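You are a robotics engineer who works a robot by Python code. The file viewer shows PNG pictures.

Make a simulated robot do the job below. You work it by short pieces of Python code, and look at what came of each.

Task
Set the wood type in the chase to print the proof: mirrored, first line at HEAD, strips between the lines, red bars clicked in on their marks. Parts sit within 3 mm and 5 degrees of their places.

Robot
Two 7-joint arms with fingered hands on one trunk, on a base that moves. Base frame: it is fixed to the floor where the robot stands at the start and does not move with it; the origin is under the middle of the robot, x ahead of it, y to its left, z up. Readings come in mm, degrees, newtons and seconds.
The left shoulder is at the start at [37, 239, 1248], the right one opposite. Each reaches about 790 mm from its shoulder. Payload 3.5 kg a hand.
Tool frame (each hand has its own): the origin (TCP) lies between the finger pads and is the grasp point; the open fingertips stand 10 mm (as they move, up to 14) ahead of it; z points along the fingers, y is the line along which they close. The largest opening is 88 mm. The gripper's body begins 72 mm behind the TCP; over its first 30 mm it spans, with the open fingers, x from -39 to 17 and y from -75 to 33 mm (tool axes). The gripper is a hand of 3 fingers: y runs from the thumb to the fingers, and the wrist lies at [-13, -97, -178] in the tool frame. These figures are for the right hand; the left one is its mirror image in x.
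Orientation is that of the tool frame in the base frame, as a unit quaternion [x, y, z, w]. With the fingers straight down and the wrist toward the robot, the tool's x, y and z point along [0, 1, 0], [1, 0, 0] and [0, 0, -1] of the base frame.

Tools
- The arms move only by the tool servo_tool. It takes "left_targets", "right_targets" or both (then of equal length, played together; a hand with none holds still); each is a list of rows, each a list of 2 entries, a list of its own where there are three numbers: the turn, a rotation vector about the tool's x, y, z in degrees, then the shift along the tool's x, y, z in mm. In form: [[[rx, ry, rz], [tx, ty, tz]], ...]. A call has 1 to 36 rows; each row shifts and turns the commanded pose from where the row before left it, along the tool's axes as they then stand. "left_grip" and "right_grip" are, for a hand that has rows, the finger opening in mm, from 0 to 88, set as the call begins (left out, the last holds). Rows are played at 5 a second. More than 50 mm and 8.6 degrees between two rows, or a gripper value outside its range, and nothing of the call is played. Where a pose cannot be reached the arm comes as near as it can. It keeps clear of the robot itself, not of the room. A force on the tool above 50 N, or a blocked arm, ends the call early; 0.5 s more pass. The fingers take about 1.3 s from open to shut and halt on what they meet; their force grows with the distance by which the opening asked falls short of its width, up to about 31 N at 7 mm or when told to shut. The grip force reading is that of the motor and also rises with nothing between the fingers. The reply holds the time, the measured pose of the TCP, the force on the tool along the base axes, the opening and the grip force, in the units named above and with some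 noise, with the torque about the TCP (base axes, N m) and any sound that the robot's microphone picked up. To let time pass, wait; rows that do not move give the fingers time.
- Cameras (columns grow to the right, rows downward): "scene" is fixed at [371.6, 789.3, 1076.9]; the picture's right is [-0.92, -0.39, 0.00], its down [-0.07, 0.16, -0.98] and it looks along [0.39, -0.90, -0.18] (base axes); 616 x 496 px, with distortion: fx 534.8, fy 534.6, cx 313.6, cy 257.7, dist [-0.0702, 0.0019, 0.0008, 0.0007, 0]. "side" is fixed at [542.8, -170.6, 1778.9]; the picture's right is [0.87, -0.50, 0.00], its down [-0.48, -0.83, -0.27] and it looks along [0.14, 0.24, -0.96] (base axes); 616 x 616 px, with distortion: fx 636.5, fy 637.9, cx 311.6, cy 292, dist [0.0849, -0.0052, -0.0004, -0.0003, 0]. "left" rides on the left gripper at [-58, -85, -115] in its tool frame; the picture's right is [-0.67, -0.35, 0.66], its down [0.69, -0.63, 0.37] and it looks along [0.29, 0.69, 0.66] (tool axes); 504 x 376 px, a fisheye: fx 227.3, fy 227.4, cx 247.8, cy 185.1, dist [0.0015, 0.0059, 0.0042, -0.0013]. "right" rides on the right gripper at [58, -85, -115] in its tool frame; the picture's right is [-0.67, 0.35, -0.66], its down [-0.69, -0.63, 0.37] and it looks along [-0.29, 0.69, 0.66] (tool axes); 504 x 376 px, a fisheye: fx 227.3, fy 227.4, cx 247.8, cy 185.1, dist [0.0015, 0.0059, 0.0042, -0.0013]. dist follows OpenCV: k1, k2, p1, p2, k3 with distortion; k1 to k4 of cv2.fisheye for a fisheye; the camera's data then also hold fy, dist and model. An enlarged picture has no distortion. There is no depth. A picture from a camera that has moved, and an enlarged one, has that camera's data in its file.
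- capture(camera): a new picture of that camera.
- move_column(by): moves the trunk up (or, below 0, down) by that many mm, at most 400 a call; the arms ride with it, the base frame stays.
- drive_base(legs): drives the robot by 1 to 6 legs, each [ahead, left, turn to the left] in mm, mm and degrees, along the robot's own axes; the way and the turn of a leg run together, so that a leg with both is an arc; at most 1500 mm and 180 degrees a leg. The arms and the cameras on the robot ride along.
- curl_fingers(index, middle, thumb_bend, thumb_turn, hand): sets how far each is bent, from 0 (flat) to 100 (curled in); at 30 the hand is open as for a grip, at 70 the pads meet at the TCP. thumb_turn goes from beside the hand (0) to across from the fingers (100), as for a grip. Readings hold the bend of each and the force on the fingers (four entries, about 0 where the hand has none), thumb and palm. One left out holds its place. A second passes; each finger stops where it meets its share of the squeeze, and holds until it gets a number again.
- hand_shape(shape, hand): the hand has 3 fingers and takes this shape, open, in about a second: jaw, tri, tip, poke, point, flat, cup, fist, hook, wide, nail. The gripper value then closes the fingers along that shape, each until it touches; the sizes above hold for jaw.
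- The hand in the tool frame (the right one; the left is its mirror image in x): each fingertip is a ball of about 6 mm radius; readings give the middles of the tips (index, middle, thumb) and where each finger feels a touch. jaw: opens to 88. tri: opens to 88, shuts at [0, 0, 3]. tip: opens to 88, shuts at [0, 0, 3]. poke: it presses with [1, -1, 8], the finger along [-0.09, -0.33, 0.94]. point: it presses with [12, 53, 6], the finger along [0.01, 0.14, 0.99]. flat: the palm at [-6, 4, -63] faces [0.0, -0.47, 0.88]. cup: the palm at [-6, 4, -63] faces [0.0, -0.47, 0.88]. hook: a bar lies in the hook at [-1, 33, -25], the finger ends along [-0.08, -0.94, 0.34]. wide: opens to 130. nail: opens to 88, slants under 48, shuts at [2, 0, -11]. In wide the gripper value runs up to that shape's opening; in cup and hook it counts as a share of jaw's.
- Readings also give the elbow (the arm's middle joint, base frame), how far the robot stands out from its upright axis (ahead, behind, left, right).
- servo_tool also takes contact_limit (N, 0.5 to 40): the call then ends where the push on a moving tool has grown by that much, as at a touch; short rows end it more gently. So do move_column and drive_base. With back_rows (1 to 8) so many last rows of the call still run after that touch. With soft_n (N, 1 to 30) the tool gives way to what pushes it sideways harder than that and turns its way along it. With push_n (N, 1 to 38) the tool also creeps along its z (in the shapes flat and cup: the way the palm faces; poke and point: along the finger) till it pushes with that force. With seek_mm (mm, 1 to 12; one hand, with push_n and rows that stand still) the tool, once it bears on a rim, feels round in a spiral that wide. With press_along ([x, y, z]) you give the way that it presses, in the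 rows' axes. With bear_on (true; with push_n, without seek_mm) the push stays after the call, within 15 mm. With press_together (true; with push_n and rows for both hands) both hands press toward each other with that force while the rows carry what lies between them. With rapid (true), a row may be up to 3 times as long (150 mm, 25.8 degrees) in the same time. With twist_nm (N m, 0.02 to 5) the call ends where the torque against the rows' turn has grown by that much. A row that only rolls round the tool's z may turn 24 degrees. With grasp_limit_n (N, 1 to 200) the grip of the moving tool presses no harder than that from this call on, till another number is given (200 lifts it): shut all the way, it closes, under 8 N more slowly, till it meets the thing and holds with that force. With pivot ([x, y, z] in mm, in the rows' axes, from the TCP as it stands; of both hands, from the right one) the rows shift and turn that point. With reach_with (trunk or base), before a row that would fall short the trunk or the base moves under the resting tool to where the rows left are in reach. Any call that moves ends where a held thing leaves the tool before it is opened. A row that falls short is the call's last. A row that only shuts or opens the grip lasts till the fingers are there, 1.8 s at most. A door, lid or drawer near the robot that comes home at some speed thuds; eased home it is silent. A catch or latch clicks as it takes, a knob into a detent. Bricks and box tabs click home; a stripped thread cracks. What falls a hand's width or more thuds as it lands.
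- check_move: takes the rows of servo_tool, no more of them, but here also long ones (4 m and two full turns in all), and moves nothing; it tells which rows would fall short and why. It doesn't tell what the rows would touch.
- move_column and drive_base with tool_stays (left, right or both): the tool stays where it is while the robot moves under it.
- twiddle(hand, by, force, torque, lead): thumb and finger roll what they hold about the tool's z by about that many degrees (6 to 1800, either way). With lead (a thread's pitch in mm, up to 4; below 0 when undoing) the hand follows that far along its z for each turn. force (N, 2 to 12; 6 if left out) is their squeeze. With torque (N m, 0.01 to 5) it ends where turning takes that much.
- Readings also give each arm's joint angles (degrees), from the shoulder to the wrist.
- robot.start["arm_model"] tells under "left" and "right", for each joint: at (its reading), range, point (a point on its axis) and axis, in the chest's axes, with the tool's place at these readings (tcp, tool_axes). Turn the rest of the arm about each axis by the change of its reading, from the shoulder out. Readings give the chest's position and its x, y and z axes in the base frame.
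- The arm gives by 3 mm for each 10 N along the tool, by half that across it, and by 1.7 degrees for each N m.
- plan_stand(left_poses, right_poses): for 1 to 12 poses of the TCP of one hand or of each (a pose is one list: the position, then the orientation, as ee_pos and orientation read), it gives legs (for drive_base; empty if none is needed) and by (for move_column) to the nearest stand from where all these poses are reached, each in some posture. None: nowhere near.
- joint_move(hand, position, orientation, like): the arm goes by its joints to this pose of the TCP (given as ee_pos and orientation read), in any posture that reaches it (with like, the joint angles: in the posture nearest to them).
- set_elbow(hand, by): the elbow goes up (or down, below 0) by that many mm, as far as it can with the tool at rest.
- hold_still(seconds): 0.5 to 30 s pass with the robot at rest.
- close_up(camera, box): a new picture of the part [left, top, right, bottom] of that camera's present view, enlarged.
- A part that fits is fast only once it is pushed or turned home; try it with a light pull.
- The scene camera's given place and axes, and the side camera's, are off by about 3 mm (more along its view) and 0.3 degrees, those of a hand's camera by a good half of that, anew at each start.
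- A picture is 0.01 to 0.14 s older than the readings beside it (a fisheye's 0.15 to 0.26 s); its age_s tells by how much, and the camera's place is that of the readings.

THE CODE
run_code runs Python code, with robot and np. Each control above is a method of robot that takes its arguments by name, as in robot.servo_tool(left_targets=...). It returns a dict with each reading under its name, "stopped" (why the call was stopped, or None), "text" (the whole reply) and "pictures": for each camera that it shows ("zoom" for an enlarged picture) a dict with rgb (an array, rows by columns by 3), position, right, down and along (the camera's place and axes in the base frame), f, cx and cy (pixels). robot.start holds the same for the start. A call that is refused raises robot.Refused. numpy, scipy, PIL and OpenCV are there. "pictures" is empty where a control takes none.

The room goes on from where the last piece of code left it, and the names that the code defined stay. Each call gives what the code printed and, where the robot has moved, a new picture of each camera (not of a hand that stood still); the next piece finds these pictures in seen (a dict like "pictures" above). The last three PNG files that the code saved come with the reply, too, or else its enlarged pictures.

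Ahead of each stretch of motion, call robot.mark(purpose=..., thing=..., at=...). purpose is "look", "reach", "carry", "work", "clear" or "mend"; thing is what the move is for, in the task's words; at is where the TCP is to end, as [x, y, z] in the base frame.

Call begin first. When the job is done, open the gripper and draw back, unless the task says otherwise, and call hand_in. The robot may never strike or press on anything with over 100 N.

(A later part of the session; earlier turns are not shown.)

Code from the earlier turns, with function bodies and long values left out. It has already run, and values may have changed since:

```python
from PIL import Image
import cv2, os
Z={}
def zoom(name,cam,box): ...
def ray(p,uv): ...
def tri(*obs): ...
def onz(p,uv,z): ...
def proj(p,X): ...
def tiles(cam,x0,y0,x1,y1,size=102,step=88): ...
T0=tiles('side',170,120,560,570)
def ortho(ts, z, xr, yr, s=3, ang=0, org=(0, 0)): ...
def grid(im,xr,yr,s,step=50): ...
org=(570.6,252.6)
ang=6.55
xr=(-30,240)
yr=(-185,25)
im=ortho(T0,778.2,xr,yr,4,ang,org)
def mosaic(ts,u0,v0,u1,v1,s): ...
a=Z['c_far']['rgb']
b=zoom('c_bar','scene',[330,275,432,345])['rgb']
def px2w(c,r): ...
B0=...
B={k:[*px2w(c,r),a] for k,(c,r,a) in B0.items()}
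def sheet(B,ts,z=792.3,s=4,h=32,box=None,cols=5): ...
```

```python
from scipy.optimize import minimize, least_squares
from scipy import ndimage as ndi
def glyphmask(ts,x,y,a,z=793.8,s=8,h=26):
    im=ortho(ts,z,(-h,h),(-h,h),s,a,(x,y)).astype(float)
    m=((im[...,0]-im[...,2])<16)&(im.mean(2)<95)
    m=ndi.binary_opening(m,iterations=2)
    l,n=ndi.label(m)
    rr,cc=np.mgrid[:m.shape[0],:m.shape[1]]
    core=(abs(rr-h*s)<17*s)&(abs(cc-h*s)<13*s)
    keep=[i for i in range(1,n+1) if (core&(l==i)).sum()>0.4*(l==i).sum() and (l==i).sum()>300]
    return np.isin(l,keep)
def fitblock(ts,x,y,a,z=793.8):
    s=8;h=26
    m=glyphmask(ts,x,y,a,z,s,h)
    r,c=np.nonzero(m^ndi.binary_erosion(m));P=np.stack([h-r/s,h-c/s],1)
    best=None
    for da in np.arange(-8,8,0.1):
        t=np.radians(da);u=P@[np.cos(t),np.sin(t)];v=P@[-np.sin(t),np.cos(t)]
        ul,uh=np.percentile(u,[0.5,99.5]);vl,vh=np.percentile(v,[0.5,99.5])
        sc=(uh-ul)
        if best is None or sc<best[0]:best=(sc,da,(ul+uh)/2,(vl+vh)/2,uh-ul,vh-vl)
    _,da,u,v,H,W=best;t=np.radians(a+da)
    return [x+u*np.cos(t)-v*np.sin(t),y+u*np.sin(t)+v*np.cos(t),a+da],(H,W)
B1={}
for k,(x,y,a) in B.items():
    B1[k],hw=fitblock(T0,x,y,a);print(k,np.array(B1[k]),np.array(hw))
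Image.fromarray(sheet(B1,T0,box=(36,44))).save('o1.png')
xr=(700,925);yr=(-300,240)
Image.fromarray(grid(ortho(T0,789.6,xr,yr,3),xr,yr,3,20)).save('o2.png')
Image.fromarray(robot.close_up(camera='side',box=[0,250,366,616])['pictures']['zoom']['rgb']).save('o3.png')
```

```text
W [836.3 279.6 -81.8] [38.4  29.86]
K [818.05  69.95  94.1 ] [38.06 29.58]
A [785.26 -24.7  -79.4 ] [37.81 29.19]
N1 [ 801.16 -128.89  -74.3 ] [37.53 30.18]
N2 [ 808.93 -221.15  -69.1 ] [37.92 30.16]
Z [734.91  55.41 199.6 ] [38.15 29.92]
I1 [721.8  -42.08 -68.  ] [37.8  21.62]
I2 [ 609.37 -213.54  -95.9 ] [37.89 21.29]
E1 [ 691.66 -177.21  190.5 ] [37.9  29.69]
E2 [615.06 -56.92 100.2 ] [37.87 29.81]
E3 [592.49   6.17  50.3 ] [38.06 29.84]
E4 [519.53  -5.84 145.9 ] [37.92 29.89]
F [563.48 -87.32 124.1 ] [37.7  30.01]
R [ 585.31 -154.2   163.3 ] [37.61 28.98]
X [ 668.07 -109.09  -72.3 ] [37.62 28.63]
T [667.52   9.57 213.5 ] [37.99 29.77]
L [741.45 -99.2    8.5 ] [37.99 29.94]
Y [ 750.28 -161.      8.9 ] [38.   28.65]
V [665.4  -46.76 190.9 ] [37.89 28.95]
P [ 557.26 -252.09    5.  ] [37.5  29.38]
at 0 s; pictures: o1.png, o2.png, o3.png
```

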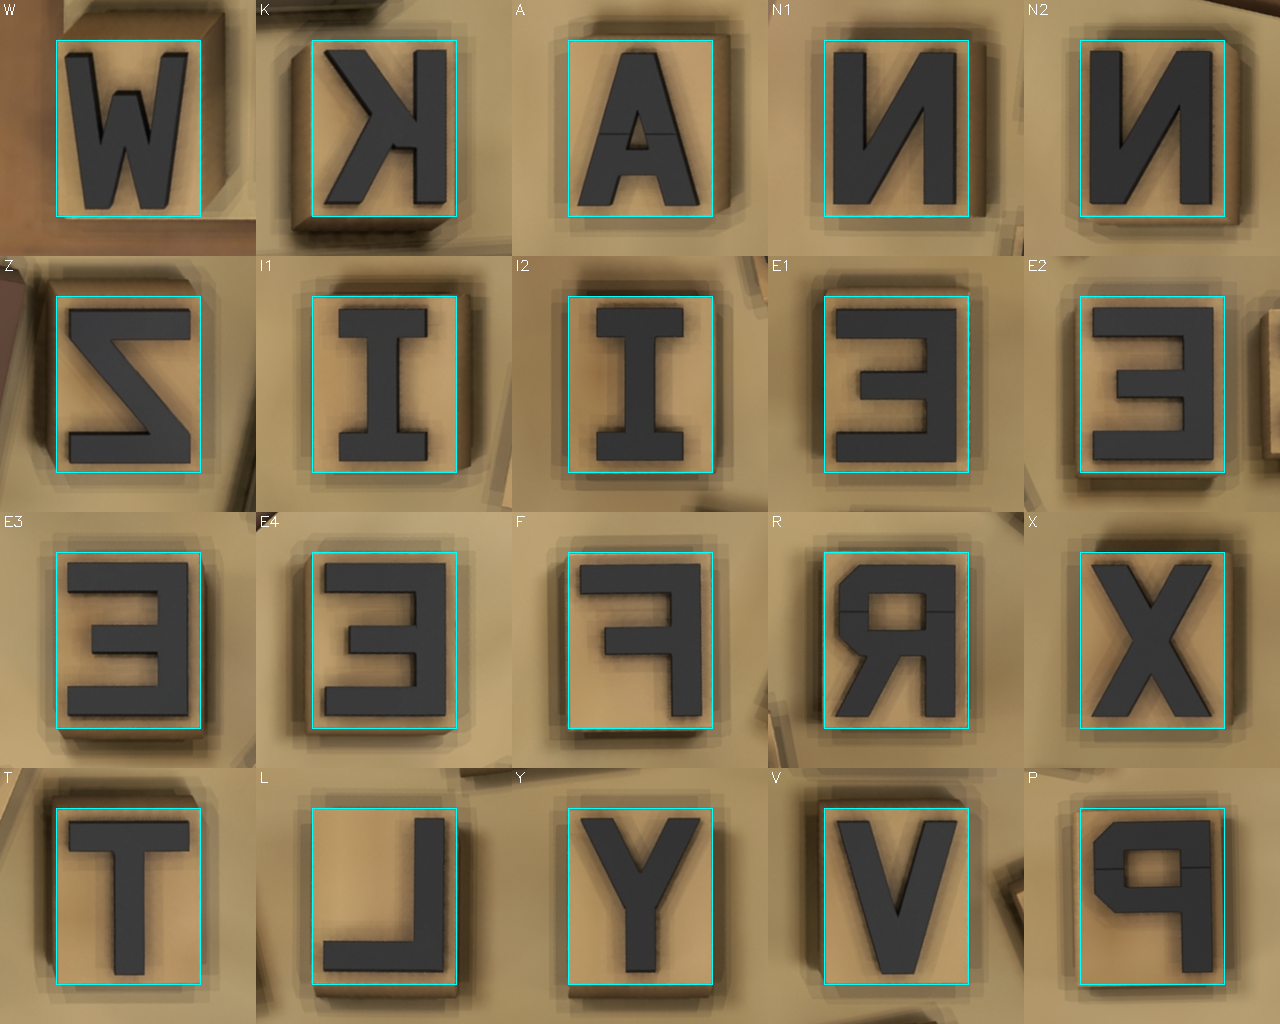

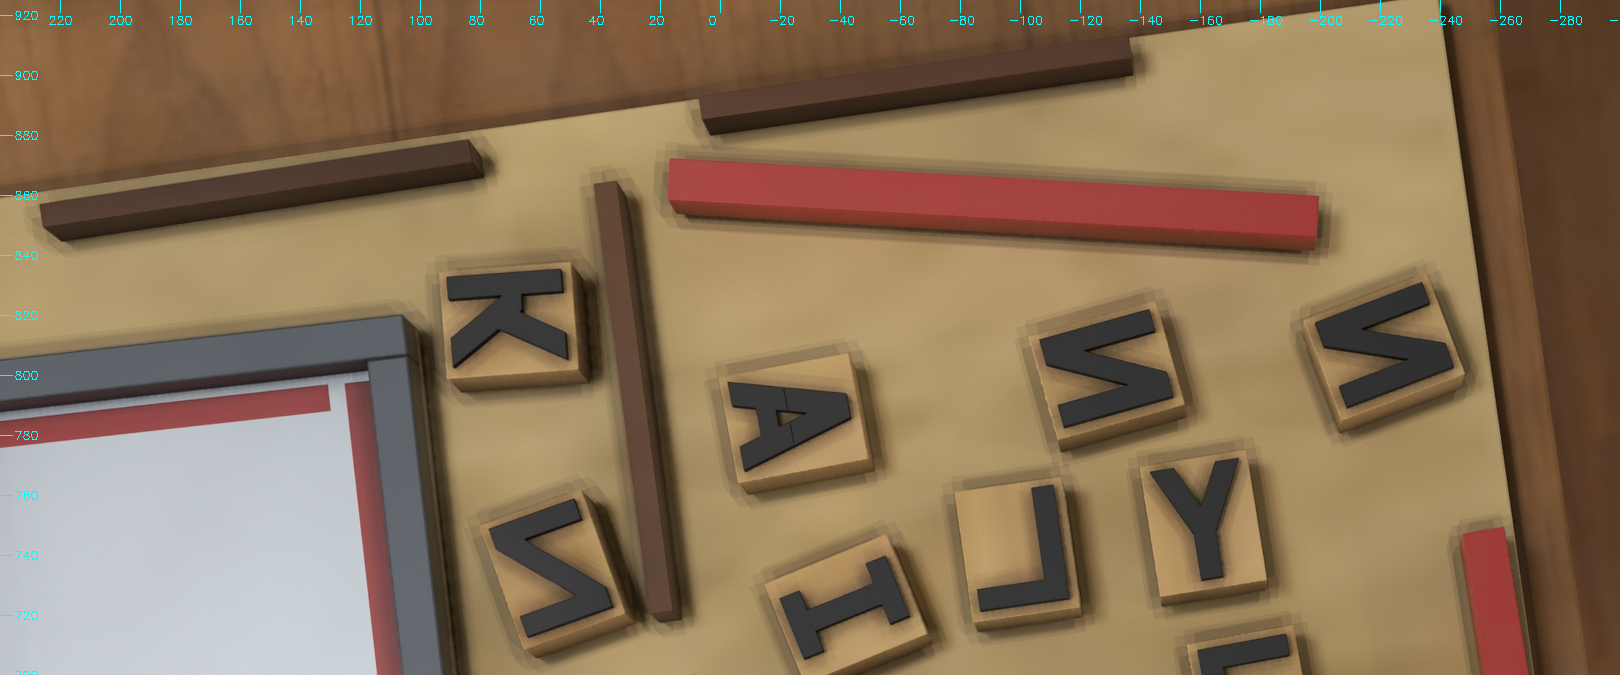

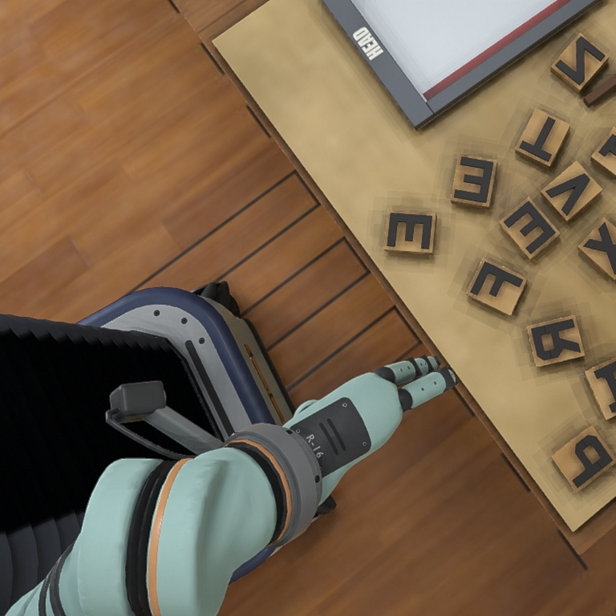

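```python
from scipy.spatial.transform import Rotation as Rot
AM=robot.start['arm_model']
def rodr(a,t):
    K=np.array([[0,-a[2],a[1]],[a[2],0,-a[0]],[-a[1],a[0],0]]);return np.eye(3)+np.sin(t)*K+(1-np.cos(t))*K@K
MD={h:dict(at=np.array(AM[h]['at']),rng=np.array(AM[h]['range']),pt=np.array(AM[h]['point']),ax=np.array(AM[h]['axis'])/np.linalg.norm(AM[h]['axis'],axis=1)[:,None],tcp=np.array(AM[h]['tcp']),R=np.array(AM[h]['tool_axes']).T) for h in('left','right')}
def fk(h,q):
    m=MD[h];R=np.eye(3);t=np.zeros(3);pts=[];axs=[]
    for i in range(7):
        pts.append(R@m['pt'][i]+t);axs.append(R@m['ax'][i])
        Ri=rodr(m['ax'][i],np.radians(q[i]-m['at'][i]))
        t=t+R@(m['pt'][i]-Ri@m['pt'][i]);R=R@Ri
    return R@m['tcp']+t,R@m['R'],np.array(pts),np.array(axs)
def Rpsi(psi):
    c,s=np.cos(np.radians(psi)),np.sin(np.radians(psi))
    return np.array([[-s,c,0],[c,s,0],[0,0,-1]],float).T
def ik(h,p,R,q0,chest,CR,it=60,marg=3):
    m=MD[h];p=CR.T@(np.array(p)-chest);R=CR.T@R;q=np.array(q0,float)
    lo,hi=m['rng'][:,0]+marg,m['rng'][:,1]-marg
    for _ in range(it):
        P,Q,pts,axs=fk(h,q)
        e=np.r_[p-P,200*Rot.from_matrix(R@Q.T).as_rotvec()]
        if np.linalg.norm(e)<0.3:break
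        J=np.vstack([np.cross(axs,P-pts).T,200*axs.T])
        en=np.linalg.norm(e);e2=e*min(1,60/en)
        dq=J.T@np.linalg.solve(J@J.T+100*np.eye(6),e2)
        blk=((q<=lo+1e-6)&(dq<0))|((q>=hi-1e-6)&(dq>0))
        if blk.any():
            J[:,blk]=0;dq=J.T@np.linalg.solve(J@J.T+100*np.eye(6),e2)
        q=np.clip(q+np.degrees(dq),lo,hi)
    return q,np.linalg.norm(e)
for h in MD:
    m=MD[h];print(h,np.linalg.norm(np.diff(m['pt'],axis=0),axis=1),np.linalg.norm(m['pt'][3]-m['pt'][1]),np.linalg.norm(m['pt'][5]-m['pt'][3]))
def pose(x,y,z,psi): return [x,y,z,*Rot.from_matrix(Rpsi(psi)).as_quat().tolist()]
print(pose(0,0,0,0))
def C(u,v,z=790):
    t=np.radians(ang);return np.array([org[0]+u*np.cos(t)-v*np.sin(t),org[1]+u*np.sin(t)+v*np.cos(t),z])
tests={'R far':([],[pose(900,-65,790,8),pose(809,-221,790,111),pose(*C(36,-18),6.5),pose(*C(180,-18),96.5),pose(520,-6,790,-34),pose(592,6,790,-40),pose(563,-87,790,-56)]),
'L':([pose(836,280,790,8),pose(*C(180,-18),-83.5),pose(*C(36,-18),6.5),pose(863,155,790,8),pose(615,-57,790,-80)],[])}
for k,(l,r) in tests.items():
    kw={}
    if l:kw['left_poses']=l
    if r:kw['right_poses']=r
    o=robot.plan_stand(**kw);print(k,o['text'])
print(robot.plan_stand(left_poses=tests['L'][0],right_poses=tests['R far'][1])['text'])
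Image.fromarray(robot.close_up(camera='right',box=[0,150,300,376])['pictures']['zoom']['rgb']).save('o1.png')
Image.fromarray(robot.close_up(camera='left',box=[280,100,504,376])['pictures']['zoom']['rgb']).save('o2.png')
```

```text
left [ 67.35  90.3  212.78  95.88 194.37  55.02] 302.4952726903348 287.2533898842623
right [ 67.32  90.38 212.71  95.96 194.39  55.02] 302.49267759732635 287.34300061076834
[0, 0, 0, 0.7071067811865475, 0.7071067811865475, 0.0, 0.0]
R far legs: [[225.0, -150.0, 0.0], [0.0, 0.0, 30.0]]
by: -300.0
L legs: [[150.0, 75.0, 0.0], [0.0, 0.0, -15.0]]
by: -200.0
legs: [[225.0, -150.0, 0.0], [0.0, 0.0, 30.0]]
by: -300.0
at 0 s; pictures: scene, side, o1.png, o2.png
```

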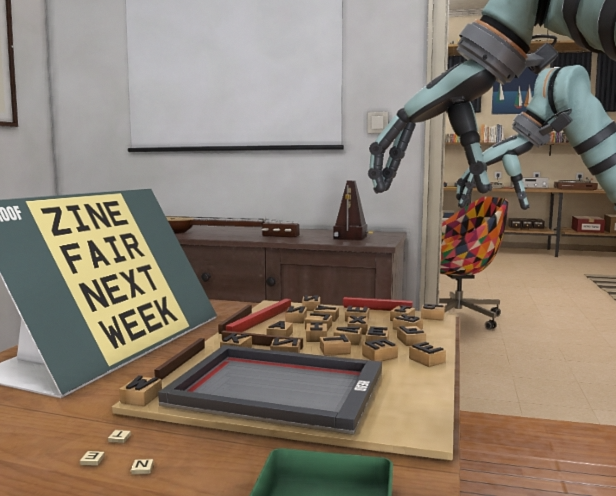

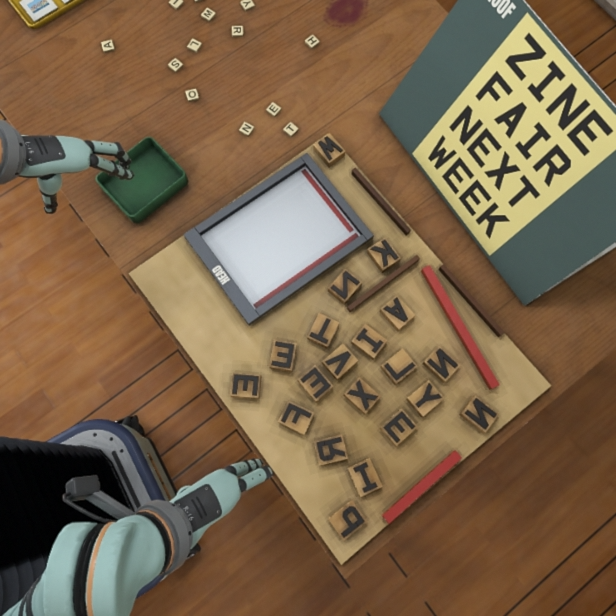

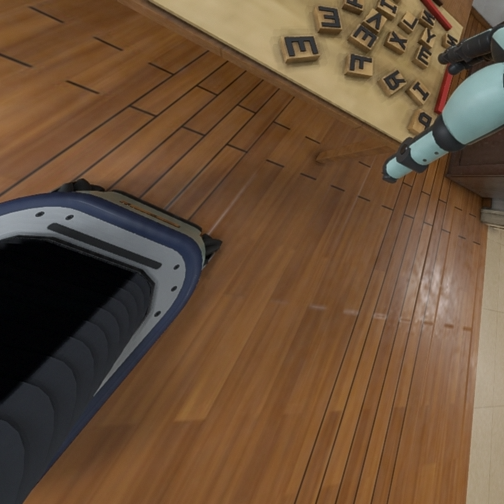

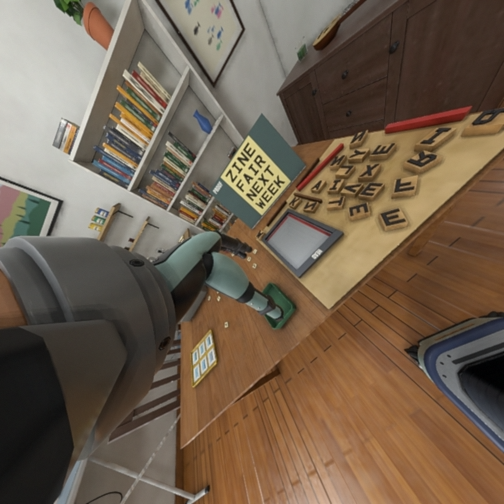

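```python
def chestpose(bx,by,bh,dz,pitch=2.9,fw=0):
    Rz=Rot.from_euler('z',bh,degrees=True).as_matrix()
    return np.array([bx,by,0])+Rz@np.array([-13.8+fw,1.5,1246.4+dz]),Rz@Rot.from_euler('y',pitch,degrees=True).as_matrix()
def sweep(h,x,y,z,cp,step=10):
    # yaw range reachable continuously from the start posture
    ch,CR=cp;q0=MD[h]['at']
    P0=CR@MD[h]['tcp']+ch
    out={}
    psi0=np.degrees(np.arctan2(y-(CR@MD[h]['pt'][1]+ch)[1],x-(CR@MD[h]['pt'][1]+ch)[0]))
    psi0=round(psi0/step)*step
    q,e=ik(h,[x,y,z],Rpsi(psi0),q0,ch,CR,100)
    if e>1:return None
    res=[]
    for sg in(-1,1):
        qq=q.copy();a=psi0
        while abs(a-psi0)<200:
            q2,e=ik(h,[x,y,z],Rpsi(a+sg*step),qq,ch,CR,25)
            if e>1:break
            qq=q2;a+=sg*step
        res.append(a)
    return res
pts={'c00':C(36,-18)[:2],'c03':C(36,-126)[:2],'c30':C(180,-18)[:2],'c33':C(180,-126)[:2],'S1':(863,155),'S2':(785,27),'S3':(899,-65),'barL':(859,-91),'barS':(677,-265)}
pts.update({k:B1[k][:2] for k in['W','K','A','N1','N2','I1','I2','E1','E2','E3','E4','F','X']})
import time
for st in[(220,0,8,-150),(220,50,0,-150),(240,-50,15,-200)]:
    cp=chestpose(*st);print(st)
    for k,(x,y) in pts.items():
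        print('  ',k,'R',sweep('right',x,y,790,cp),'L',sweep('left',x,y,790,cp))
```

```text
(220, 0, 8, -150)
   c00 R [-20, 140] L [-200, 90]
   c03 R [-30, 190] L [-220, 70]
   c30 R [20, 60] L [-100, 120]
   c33 R [-30, 100] L [-100, 100]
   S1 R None L [-40, 40]
   S2 R [-70, 110] L [-80, 60]
   S3 R [-40, 60] L None
   barL R [-70, 80] L None
   barS R [-140, 160] L None
   W R None L [-50, 70]
   K R [-40, 90] L [-70, 50]
   A R [-90, 120] L [-70, 40]
   N1 R [-110, 120] L None
   N2 R [-120, 110] L None
   I1 R [-80, 220] L [-110, 60]
   I2 R [-90, 200] L [-110, 0]
   E1 R [-100, 210] L [-90, 0]
   E2 R [-60, 230] L [-180, 40]
   E3 R [-40, 240] L [-230, 40]
   E4 R [-40, 240] L [-240, 40]
   F R [-60, 230] L [-210, 30]
   X R [-70, 220] L [-120, 50]
(220, 50, 0, -150)
   c00 R [-30, 140] L [-210, 80]
   c03 R [-40, 200] L [-220, 60]
   c30 R [10, 60] L [-140, 130]
   c33 R [-40, 90] L [-120, 110]
   S1 R None L [-60, 50]
   S2 R [-70, 100] L [-90, 60]
   S3 R [-30, 40] L None
   barL R [-60, 60] L None
   barS R [-160, 190] L None
   W R None L [-70, 90]
   K R [-40, 80] L [-80, 50]
   A R [-90, 110] L [-80, 40]
   N1 R [-100, 100] L None
   N2 R [-110, 90] L None
   I1 R [-90, 170] L [-110, 60]
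   I2 R [-100, 200] L [-110, -10]
   E1 R [-110, 200] L [-90, 0]
   E2 R [-70, 220] L [-180, 40]
   E3 R [-50, 230] L [-240, 40]
   E4 R [-50, 230] L [-250, 30]
   F R [-70, 220] L [-200, 20]
   X R [-80, 210] L [-120, 40]
(240, -50, 15, -200)
   c00 R [-20, 140] L [-160, 50]
   c03 R [-10, 230] L [-170, 90]
   c30 R [10, 70] L [-100, 130]
   c33 R [-40, 110] L [-100, 110]
   S1 R [10, 50] L [-40, 50]
   S2 R [-80, 140] L [-90, 70]
   S3 R [-60, 90] L None
   barL R [-90, 120] L None
   barS R [-90, 200] L [-70, -30]
   W R None L [-40, 70]
   K R [-50, 110] L [-70, 60]
   A R [-80, 160] L [-80, 60]
   N1 R [-120, 170] L [-50, 10]
   N2 R [-140, 160] L None
   I1 R [-50, 180] L [-120, 60]
   I2 R None L [-130, 20]
   E1 R [-70, 210] L [-100, 20]
   E2 R [-30, 240] L [-190, 30]
   E3 R [-20, 250] L [-190, 40]
   E4 R [60, 260] L [-230, 10]
   F R None L [-190, 20]
   X R [-50, 230] L [-140, 40]
at 0 s; pictures: none, as the robot has not moved
```

```python
def zoom_at(cam,X,size=84,base=None):
    p=base or robot.capture(camera=cam)['pictures'][cam]
    u,v=proj(p,X)[0];h,w=p['rgb'].shape[:2]
    u0=int(np.clip(round(u-size/2),0,w-size));v0=int(np.clip(round(v-size/2),0,h-size))
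    return robot.close_up(camera=cam,box=[u0,v0,u0+size,v0+size])['pictures']['zoom']
for cam in('left','right'):
    for i in range(3):
        r=robot.capture(camera=cam);p=r['pictures'][cam]
        print(cam,p['position'],p['along'],r.get(cam+'_ee_pos'),r.get(cam+'_orientation'))
print(r['text'])
V0={}
for cam in('left','right'):
    base=robot.capture(camera=cam)['pictures'][cam]
    V0[cam]={k:zoom_at(cam,[*B1[k][:2],793],84,base) for k in B1}
    ims=[]
    for k,(x,y,a) in B1.items():
        im=ortho([V0[cam][k]],792.3,(-32,32),(-32,32),4,a,(x,y)).copy()
        cv2.rectangle(im,(56,40),(200,216),(0,255,255),1);cv2.putText(im,k,(3,14),0,0.5,(255,255,255),1);ims.append(im)
    Image.fromarray(np.vstack([np.hstack(ims[i:i+5]) for i in range(0,20,5)])).save('o_'+cam+'.png')
print({a:b for a,b in V0['right']['Z'].items() if a!='rgb'})
```

```text
left [ 390.8  197.2 1168.7] [ 0.69  0.28 -0.66] None None
left [ 390.8  197.2 1168.7] [ 0.69  0.28 -0.66] None None
left [ 390.8  197.2 1168.7] [ 0.69  0.28 -0.66] None None
right [ 360.5  -78.3 1126.5] [ 0.69 -0.29 -0.66] None None
right [ 360.5  -78.3 1126.5] [ 0.69 -0.29 -0.66] None None
right [ 360.5  -78.3 1126.5] [ 0.69 -0.29 -0.66] None None
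taken
{'position': array([ 360.5,  -78.3, 1126.5]), 'right': array([ 0.35, -0.67,  0.66]), 'down': array([-0.63, -0.69, -0.37]), 'along': array([ 0.69, -0.29, -0.66]), 'f': 938.1, 'cx': 665.8, 'cy': 729.4, 'age_s': 0.19}
at 0 s; pictures: o_left.png, o_right.png
```

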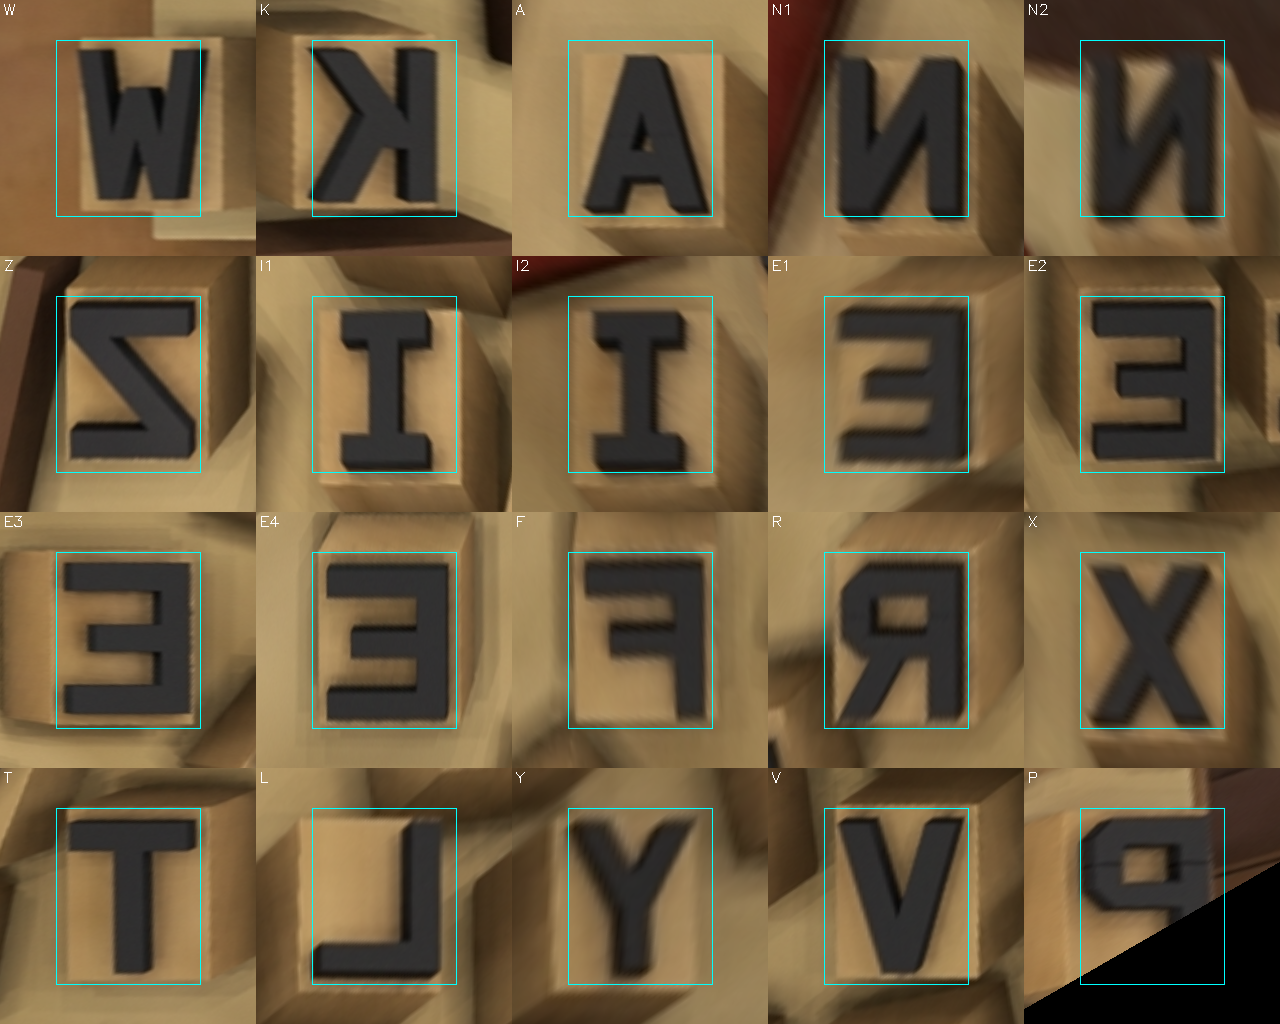

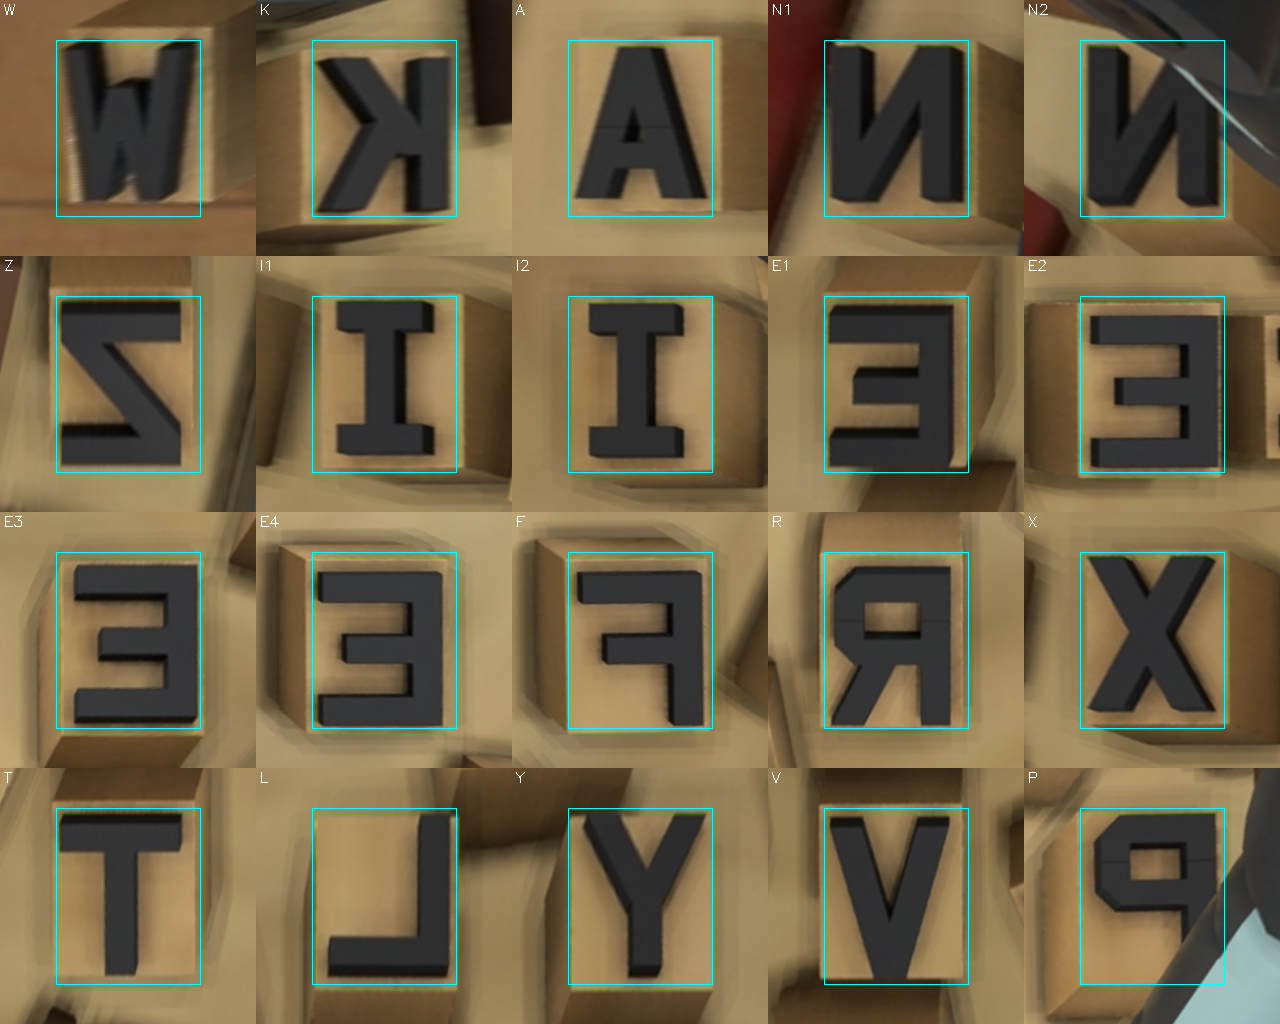

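```python
def tcp(r,h): return np.array(r[h+'_ee_pos'],float),Rot.from_quat(r[h+'_orientation']).as_matrix()
def tipsW(r,h):
    P,R=tcp(r,h);return P+np.array(r[h+'_fingertips'])@R.T
def overlay_tips(p,T,rad=6):
    im=p['rgb'].copy()
    for X in T:
        u,v=proj(p,X)[0];d=(X-p['position'])@p['along'];rr=p['f']*rad/d
        cv2.circle(im,(int(round(u*16)),int(round(v*16))),int(rr*16),(255,255,0),1,cv2.LINE_AA,4)
    return im
S=robot.start;ims=[];TIP0={}
for cam in('side','scene'):
    row=[]
    for h in('left','right'):
        T=tipsW(S,h);p=zoom_at(cam,T.mean(0),130 if (cam,h)==('scene','left') else 104);TIP0[cam,h]=p
        row.append(overlay_tips(p,T))
    Image.fromarray(np.hstack(row)).save('o_'+cam+'.png')
row=[]
for h in('left','right'):
    T=tipsW(S,h)
    for j,X in enumerate((T[:2].mean(0),T[2])):
        p=zoom_at(h,X,84);TIP0[h,j]=p;row.append(overlay_tips(p,T))
print([x.shape for x in row])
Image.fromarray(np.vstack([np.hstack(row[:2]),np.hstack(row[2:])])).save('o_h.png')
```

```text
[(504, 504, 3), (504, 504, 3), (504, 504, 3), (504, 504, 3)]
at 0 s; pictures: o_side.png, o_scene.png, o_h.png
```

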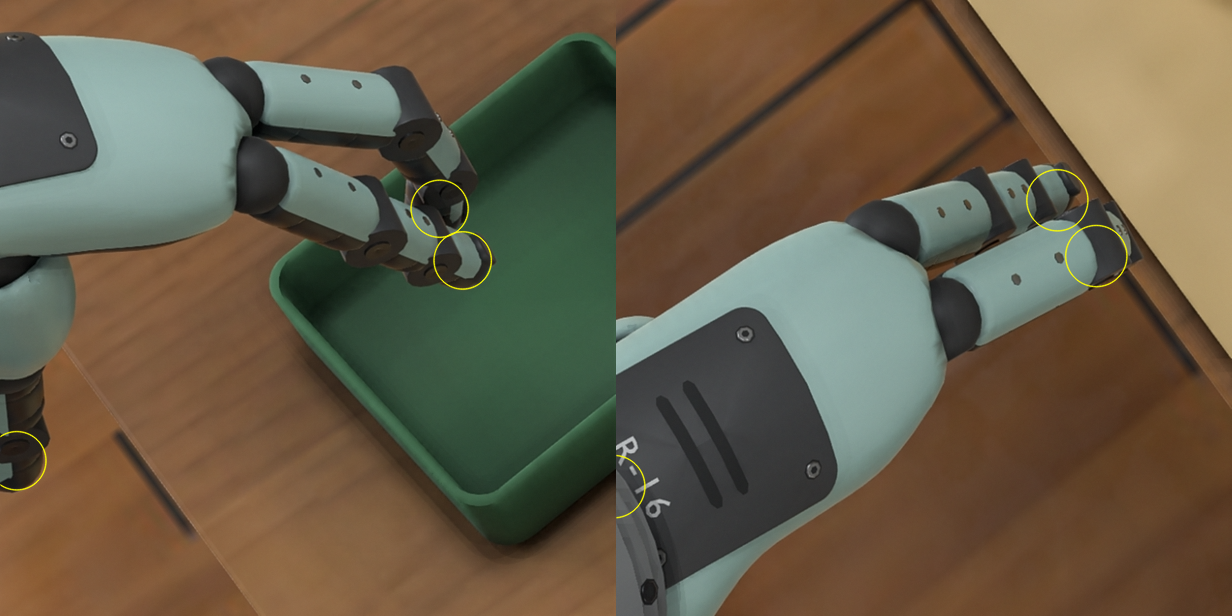

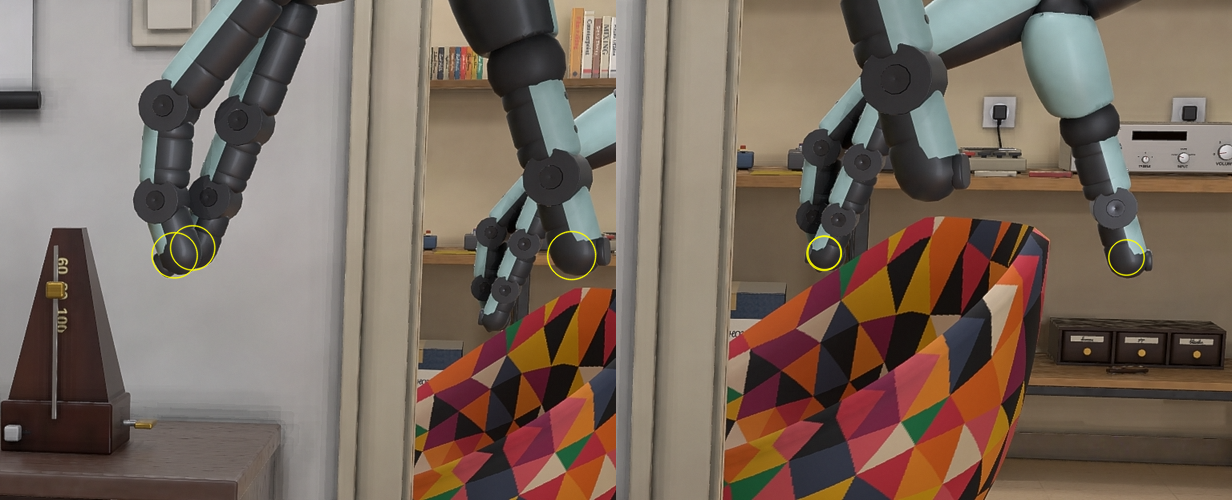

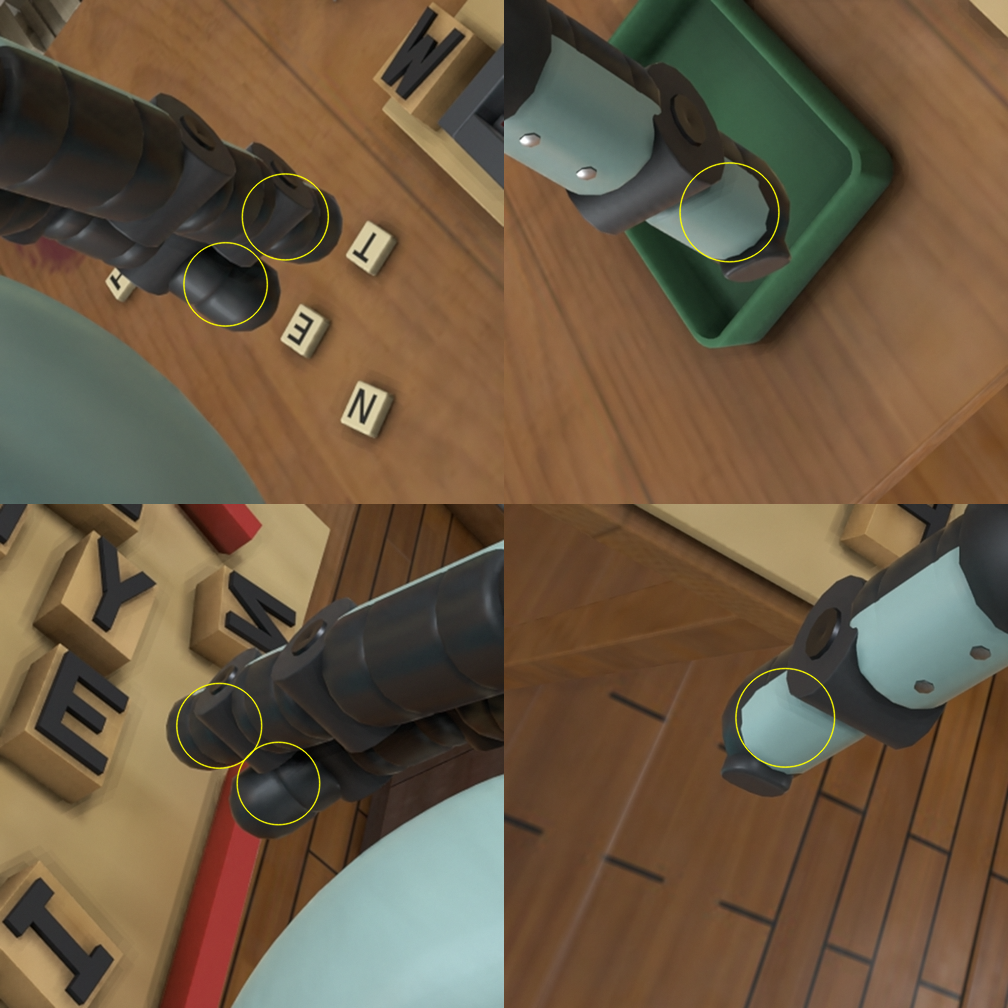

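```python
need={'right':[('Z',*B1['Z'][:2],19.6),('I1',*B1['I1'][:2],-68),('I1b',*B1['I1'][:2],112),('N1',*B1['N1'][:2],-74),('N1b',*B1['N1'][:2],106),('N2',*B1['N2'][:2],-69),('N2b',*B1['N2'][:2],111),('E4',*B1['E4'][:2],-34),('F',*B1['F'][:2],-56),('A',*B1['A'][:2],100.6),('I2',*B1['I2'][:2],84),('R',*B1['R'][:2],-17),('E1',*B1['E1'][:2],10.5),('X',*B1['X'][:2],108),('Xb',*B1['X'][:2],-72),('S2',785,27,98),('S2b',785,27,-82),('S3',899,-65,8),('barL',859,-91,-3),('barS',677,-265,98),('c00',*C(36,-18)[:2],6.5),('c20',*C(140,-18)[:2],6.5),('foot',*C(210,-74)[:2],6.5),('side',*C(108,-154)[:2],96.5),('E3',*B1['E3'][:2],-40),('c31',*C(180,-70)[:2],96.5),('c33',*C(180,-134)[:2],96.5)],
'left':[('S1',863,155,8),('W',*B1['W'][:2],8),('Wb',*B1['W'][:2],98),('c30',*C(180,-32)[:2],-83.5),('c31',*C(180,-70)[:2],96.5),('c33',*C(180,-134)[:2],96.5),('K',*B1['K'][:2],4),('Kb',*B1['K'][:2],-86),('E3',*B1['E3'][:2],-130),('E2',*B1['E2'][:2],-80),('E4',*B1['E4'][:2],-124),('E1',*B1['E1'][:2],-79.5)]}
for st in[(235,50,6,-130),(235,20,8,-150),(235,90,0,-150)]:
    cp=chestpose(*st);print(st)
    for h in need:
        s=''
        for k,x,y,a in need[h]:
            rg=sweep(h,x,y,790,cp)
            s+=f" {k}:{'None' if rg is None else int(min(a-rg[0],rg[1]-a))}"
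        print(' ',h,s)
```

```text
(235, 50, 6, -130)
  right  Z:89 I1:22 I1b:108 N1:46 N1b:14 N2:61 N2b:-1 E4:26 F:14 A:29 I2:106 R:73 E1:120 X:102 Xb:18 S2:22 S2b:8 S3:52 barL:77 barS:92 c00:36 c20:26 foot:26 side:73 E3:20 c31:3 c33:13
  left  S1:32 W:72 Wb:-18 c30:36 c31:13 c33:-6 K:36 Kb:-16 E3:110 E2:80 E4:126 E1:-9
(235, 20, 8, -150)
  right  Z:89 I1:12 I1b:108 N1:46 N1b:34 N2:61 N2b:9 E4:16 F:None A:39 I2:116 R:None E1:110 X:112 Xb:8 S2:32 S2b:8 S3:62 barL:77 barS:92 c00:36 c20:26 foot:16 side:63 E3:10 c31:3 c33:13
  left  S1:42 W:68 Wb:-18 c30:36 c31:23 c33:3 K:46 Kb:-16 E3:110 E2:100 E4:116 E1:10
(235, 90, 0, -150)
  right  Z:99 I1:22 I1b:98 N1:46 N1b:4 N2:51 N2b:-21 E4:None F:24 A:19 I2:106 R:73 E1:130 X:102 Xb:18 S2:22 S2b:8 S3:42 barL:73 barS:82 c00:36 c20:36 foot:36 side:73 E3:20 c31:3 c33:13
  left  S1:42 W:82 Wb:-8 c30:76 c31:3 c33:-6 K:46 Kb:-6 E3:120 E2:80 E4:126 E1:-9
at 0 s; pictures: none, as the robot has not moved
```

```python
robot.mark(purpose='reach',thing='type block Z',at=[735,55,787])
r=robot.move_column(by=-140);print(r['text'])
```

```text
time: 2.2
left_ee_pos: [475.4, 255.9, 915.8]
left_orientation: [0.707, 0.708, 0.001, -0.001]
left_ft_force: [-0.3, 0.0, 0.4]
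left_torque: [0.01, -0.01, 0.02]
left_finger_gap: 87.7
left_grasp_force: 0.0
left_shape: jaw
left_bend: [30.0, 30.0, 30.0, 97.0]
left_finger forces: [0.0, 0.0, 0.1, 0.0, 0.0, 0.1]
left_fingertips: [[-4.5, 49.2, 1.7], [9.5, 50.1, 3.1], [0.3, -49.7, 2.0]]
left_joint angles: [50.0, 77.5, -33.8, 132.0, 82.5, -95.7, 93.0]
left_elbow: [220.1, 505.1, 1063.0]
right_ee_pos: [446.1, -135.8, 872.2]
right_orientation: [0.708, 0.706, -0.001, -0.001]
right_ft_force: [-0.4, 0.4, -0.5]
right_torque: [-0.05, 0.01, -0.03]
right_finger_gap: 87.6
right_grasp_force: 0.1
right_shape: jaw
right_bend: [30.0, 30.0, 30.0, 97.0]
right_finger forces: [0.0, 0.1, 0.0, 0.0, 0.0, 0.0]
right_fingertips: [[4.5, 49.1, 2.1], [-8.5, 50.6, 2.9], [0.4, -50.1, 0.8]]
right_joint angles: [32.5, 10.6, -15.6, 133.4, 67.8, -156.4, 93.7]
right_elbow: [213.3, -268.9, 824.1]
trunk travel left (down, up): [-181.0, 273.0]
robot x, y, heading: [-0.6, -2.4, -0.2]
stands out: [539.0, 230.0, 574.0, 334.0]
chest position: [32.2, 0.5, 1102.9]
chest axes: [[0.9803, -0.0001, -0.1976], [0.0, 1.0, -0.0008], [0.1976, 0.0007, 0.9803]]
at 2 s; pictures: scene, right, left, side
```

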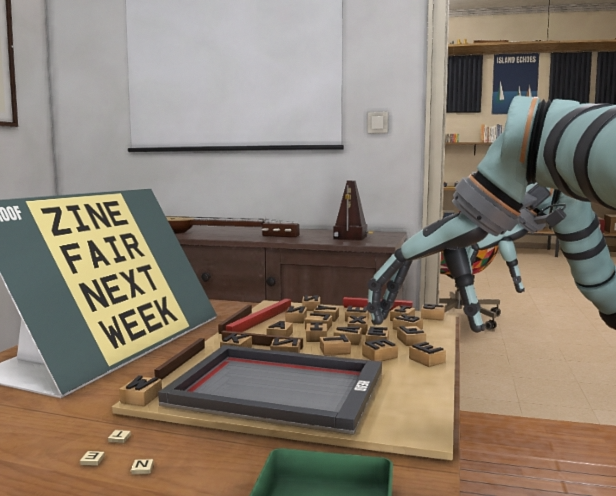

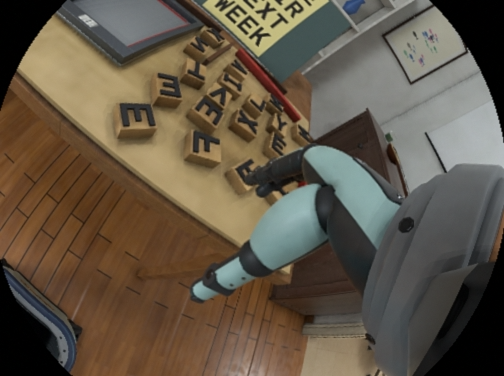

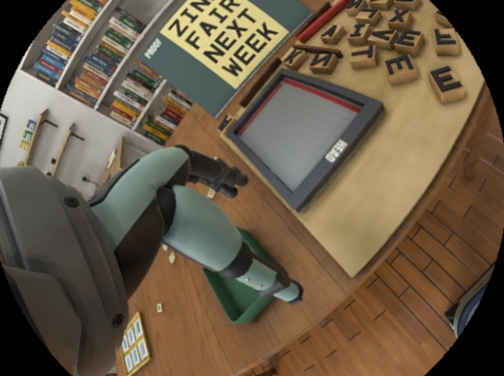

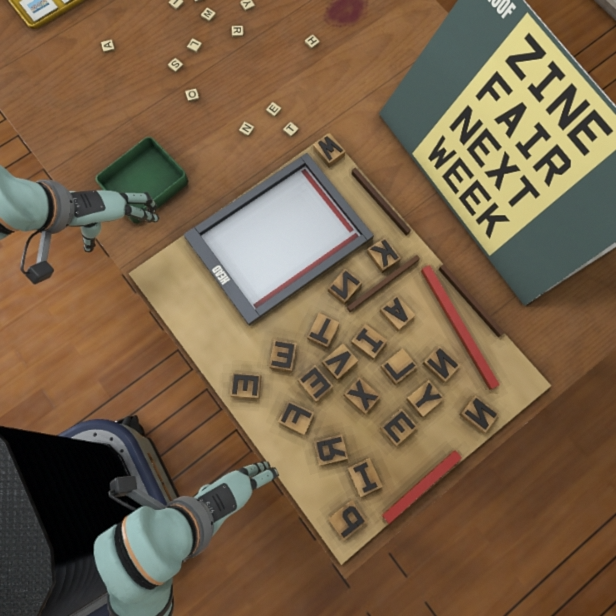

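```python
VIEWS=[]
def grabview(cam,names,r,size=84):
    base=robot.capture(camera=cam)['pictures'][cam]
    d={}
    for k in names:
        X=np.array([*B1[k][:2],793]);u,v=proj(base,X)[0]
        if not(25<u<479 and 25<v<351):continue
        dist=np.linalg.norm(X-base['position']);sz=int(max(84,227*80/dist))
        d[k]=zoom_at(cam,X,sz,base)
    VIEWS.append(dict(cam=cam,z=d,r={a:b for a,b in r.items() if a!='pictures'},base=base))
    return d
for cam in('left','right'):
    VIEWS.append(dict(cam=cam,z=V0[cam],r=S,base=S['pictures'][cam]))
for cam in('left','right'): grabview(cam,list(B1),r)
r1=r
r=robot.set_elbow(hand='right',by=190)
def brief(r,h):
    print(f"t={r['time']} stop={r['stopped']} {h} pos",np.array(r[h+'_ee_pos']),'F',r[h+'_ft_force'],'gap',r[h+'_finger_gap'],'gf',r[h+'_grasp_force'],'elbow',r[h+'_elbow'],'q',r[h+'_joint angles'])
brief(r,'right');print(r['text'][:400])
```

```text
t=3.7 stop=None right pos [ 446.6 -136.5  870.2] F [-0.2, -0.5, -0.5] gap 87.6 gf 0.0 elbow [299.9, -429.7, 1012.9] q [62.5, 56.4, -54.6, 135.0, 77.3, -117.0, 121.3]
time: 3.7
left_ee_pos: [475.3, 253.3, 914.4]
left_orientation: [0.707, 0.708, 0.0, -0.001]
left_ft_force: [0.4, 0.2, 0.0]
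left_torque: [0.0, -0.01, -0.01]
left_finger_gap: 87.7
left_grasp_force: 0.1
left_shape: jaw
left_bend: [30.0, 30.0, 30.0, 97.0]
left_finger forces: [0.0, 0.0, 0.0, 0.0, 0.1, 0.1]
left_fingertips: [[-4.5, 49.2, 1.7], [9.5, 50.1, 3.1], [0.3, -49.7, 2.0]]
left_joint angles: [50.1
at 4 s; pictures: scene, side, 153_zoom.png, 154_zoom.png, 155_zoom.png
```

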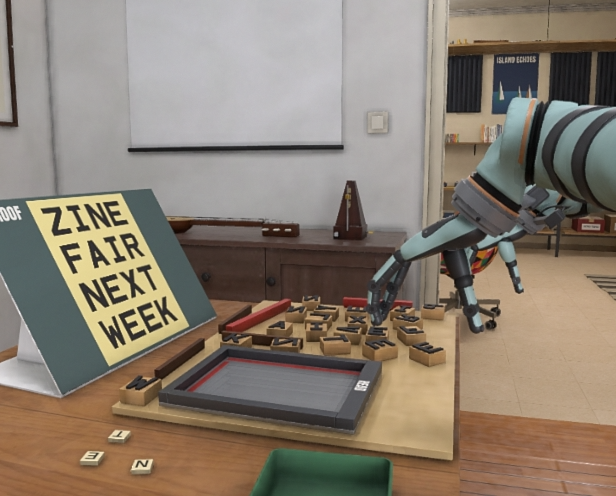

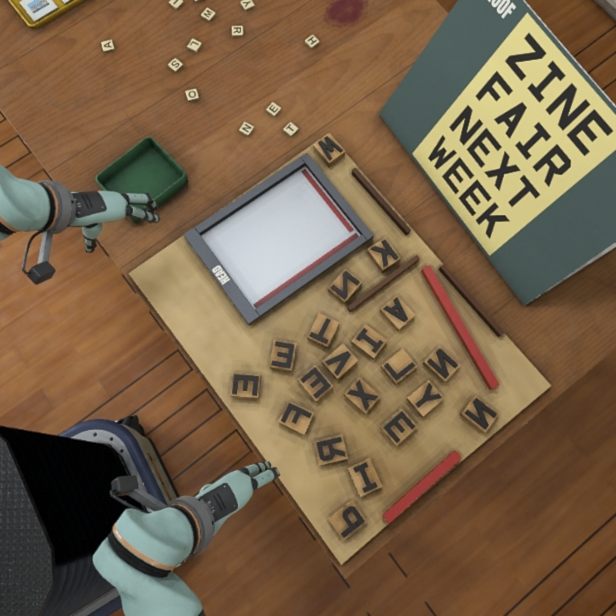

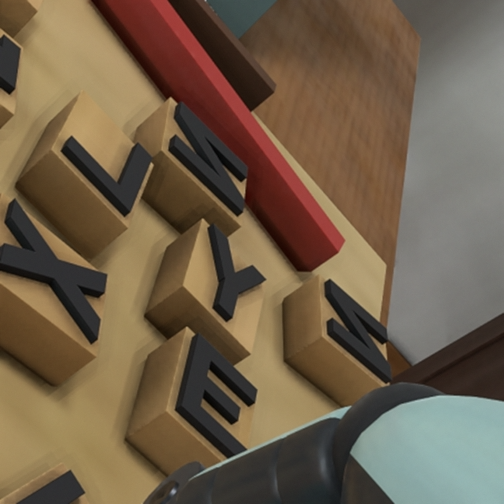

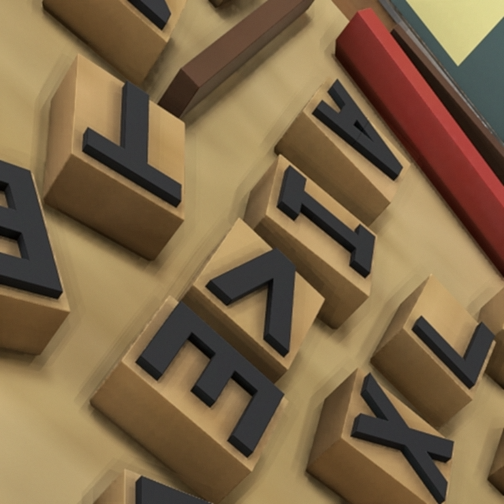

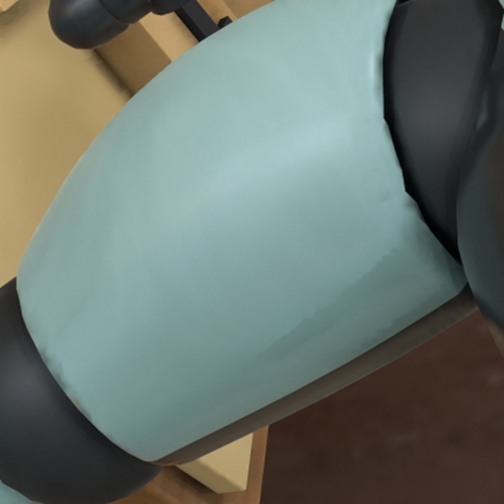

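```python
r=robot.drive_base(legs=[[200,32,6]]);print(r['text'])
```

```text
time: 5.9
left_ee_pos: [640.9, 349.8, 914.9]
left_orientation: [0.666, 0.746, 0.0, -0.001]
left_ft_force: [-0.2, -0.3, 0.7]
left_torque: [0.0, 0.04, 0.02]
left_finger_gap: 87.7
left_grasp_force: 0.0
left_shape: jaw
left_bend: [30.0, 30.0, 30.0, 97.0]
left_finger forces: [0.0, 0.1, 0.0, 0.0, 0.0, 0.0]
left_fingertips: [[-4.5, 49.2, 1.7], [9.5, 50.1, 3.1], [0.3, -49.7, 2.0]]
left_joint angles: [50.1, 77.4, -33.8, 132.0, 82.5, -95.8, 93.2]
left_elbow: [358.9, 570.3, 1064.5]
right_ee_pos: [655.1, -42.3, 870.2]
right_orientation: [0.666, 0.746, -0.001, -0.002]
right_ft_force: [0.7, -0.2, -0.4]
right_torque: [0.02, -0.01, 0.0]
right_finger_gap: 87.6
right_grasp_force: 0.1
right_shape: jaw
right_bend: [30.0, 30.0, 30.0, 97.0]
right_finger forces: [0.0, 0.0, 0.0, 0.0, 0.1, 0.0]
right_fingertips: [[4.5, 49.1, 2.1], [-8.5, 50.6, 2.9], [0.4, -50.1, 0.8]]
right_joint angles: [62.4, 56.4, -54.5, 135.1, 77.5, -117.0, 121.2]
right_elbow: [544.7, -352.1, 1015.0]
trunk travel left (down, up): [-181.0, 273.0]
robot x, y, heading: [195.8, 45.5, 6.6]
stands out: [539.0, 249.0, 574.0, 498.0]
chest position: [229.5, 47.6, 1101.2]
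chest axes: [[0.9737, 0.1105, -0.1991], [-0.1129, 0.9936, -0.0004], [0.1978, 0.0229, 0.98]]
at 6 s; pictures: scene, right, left, side
```

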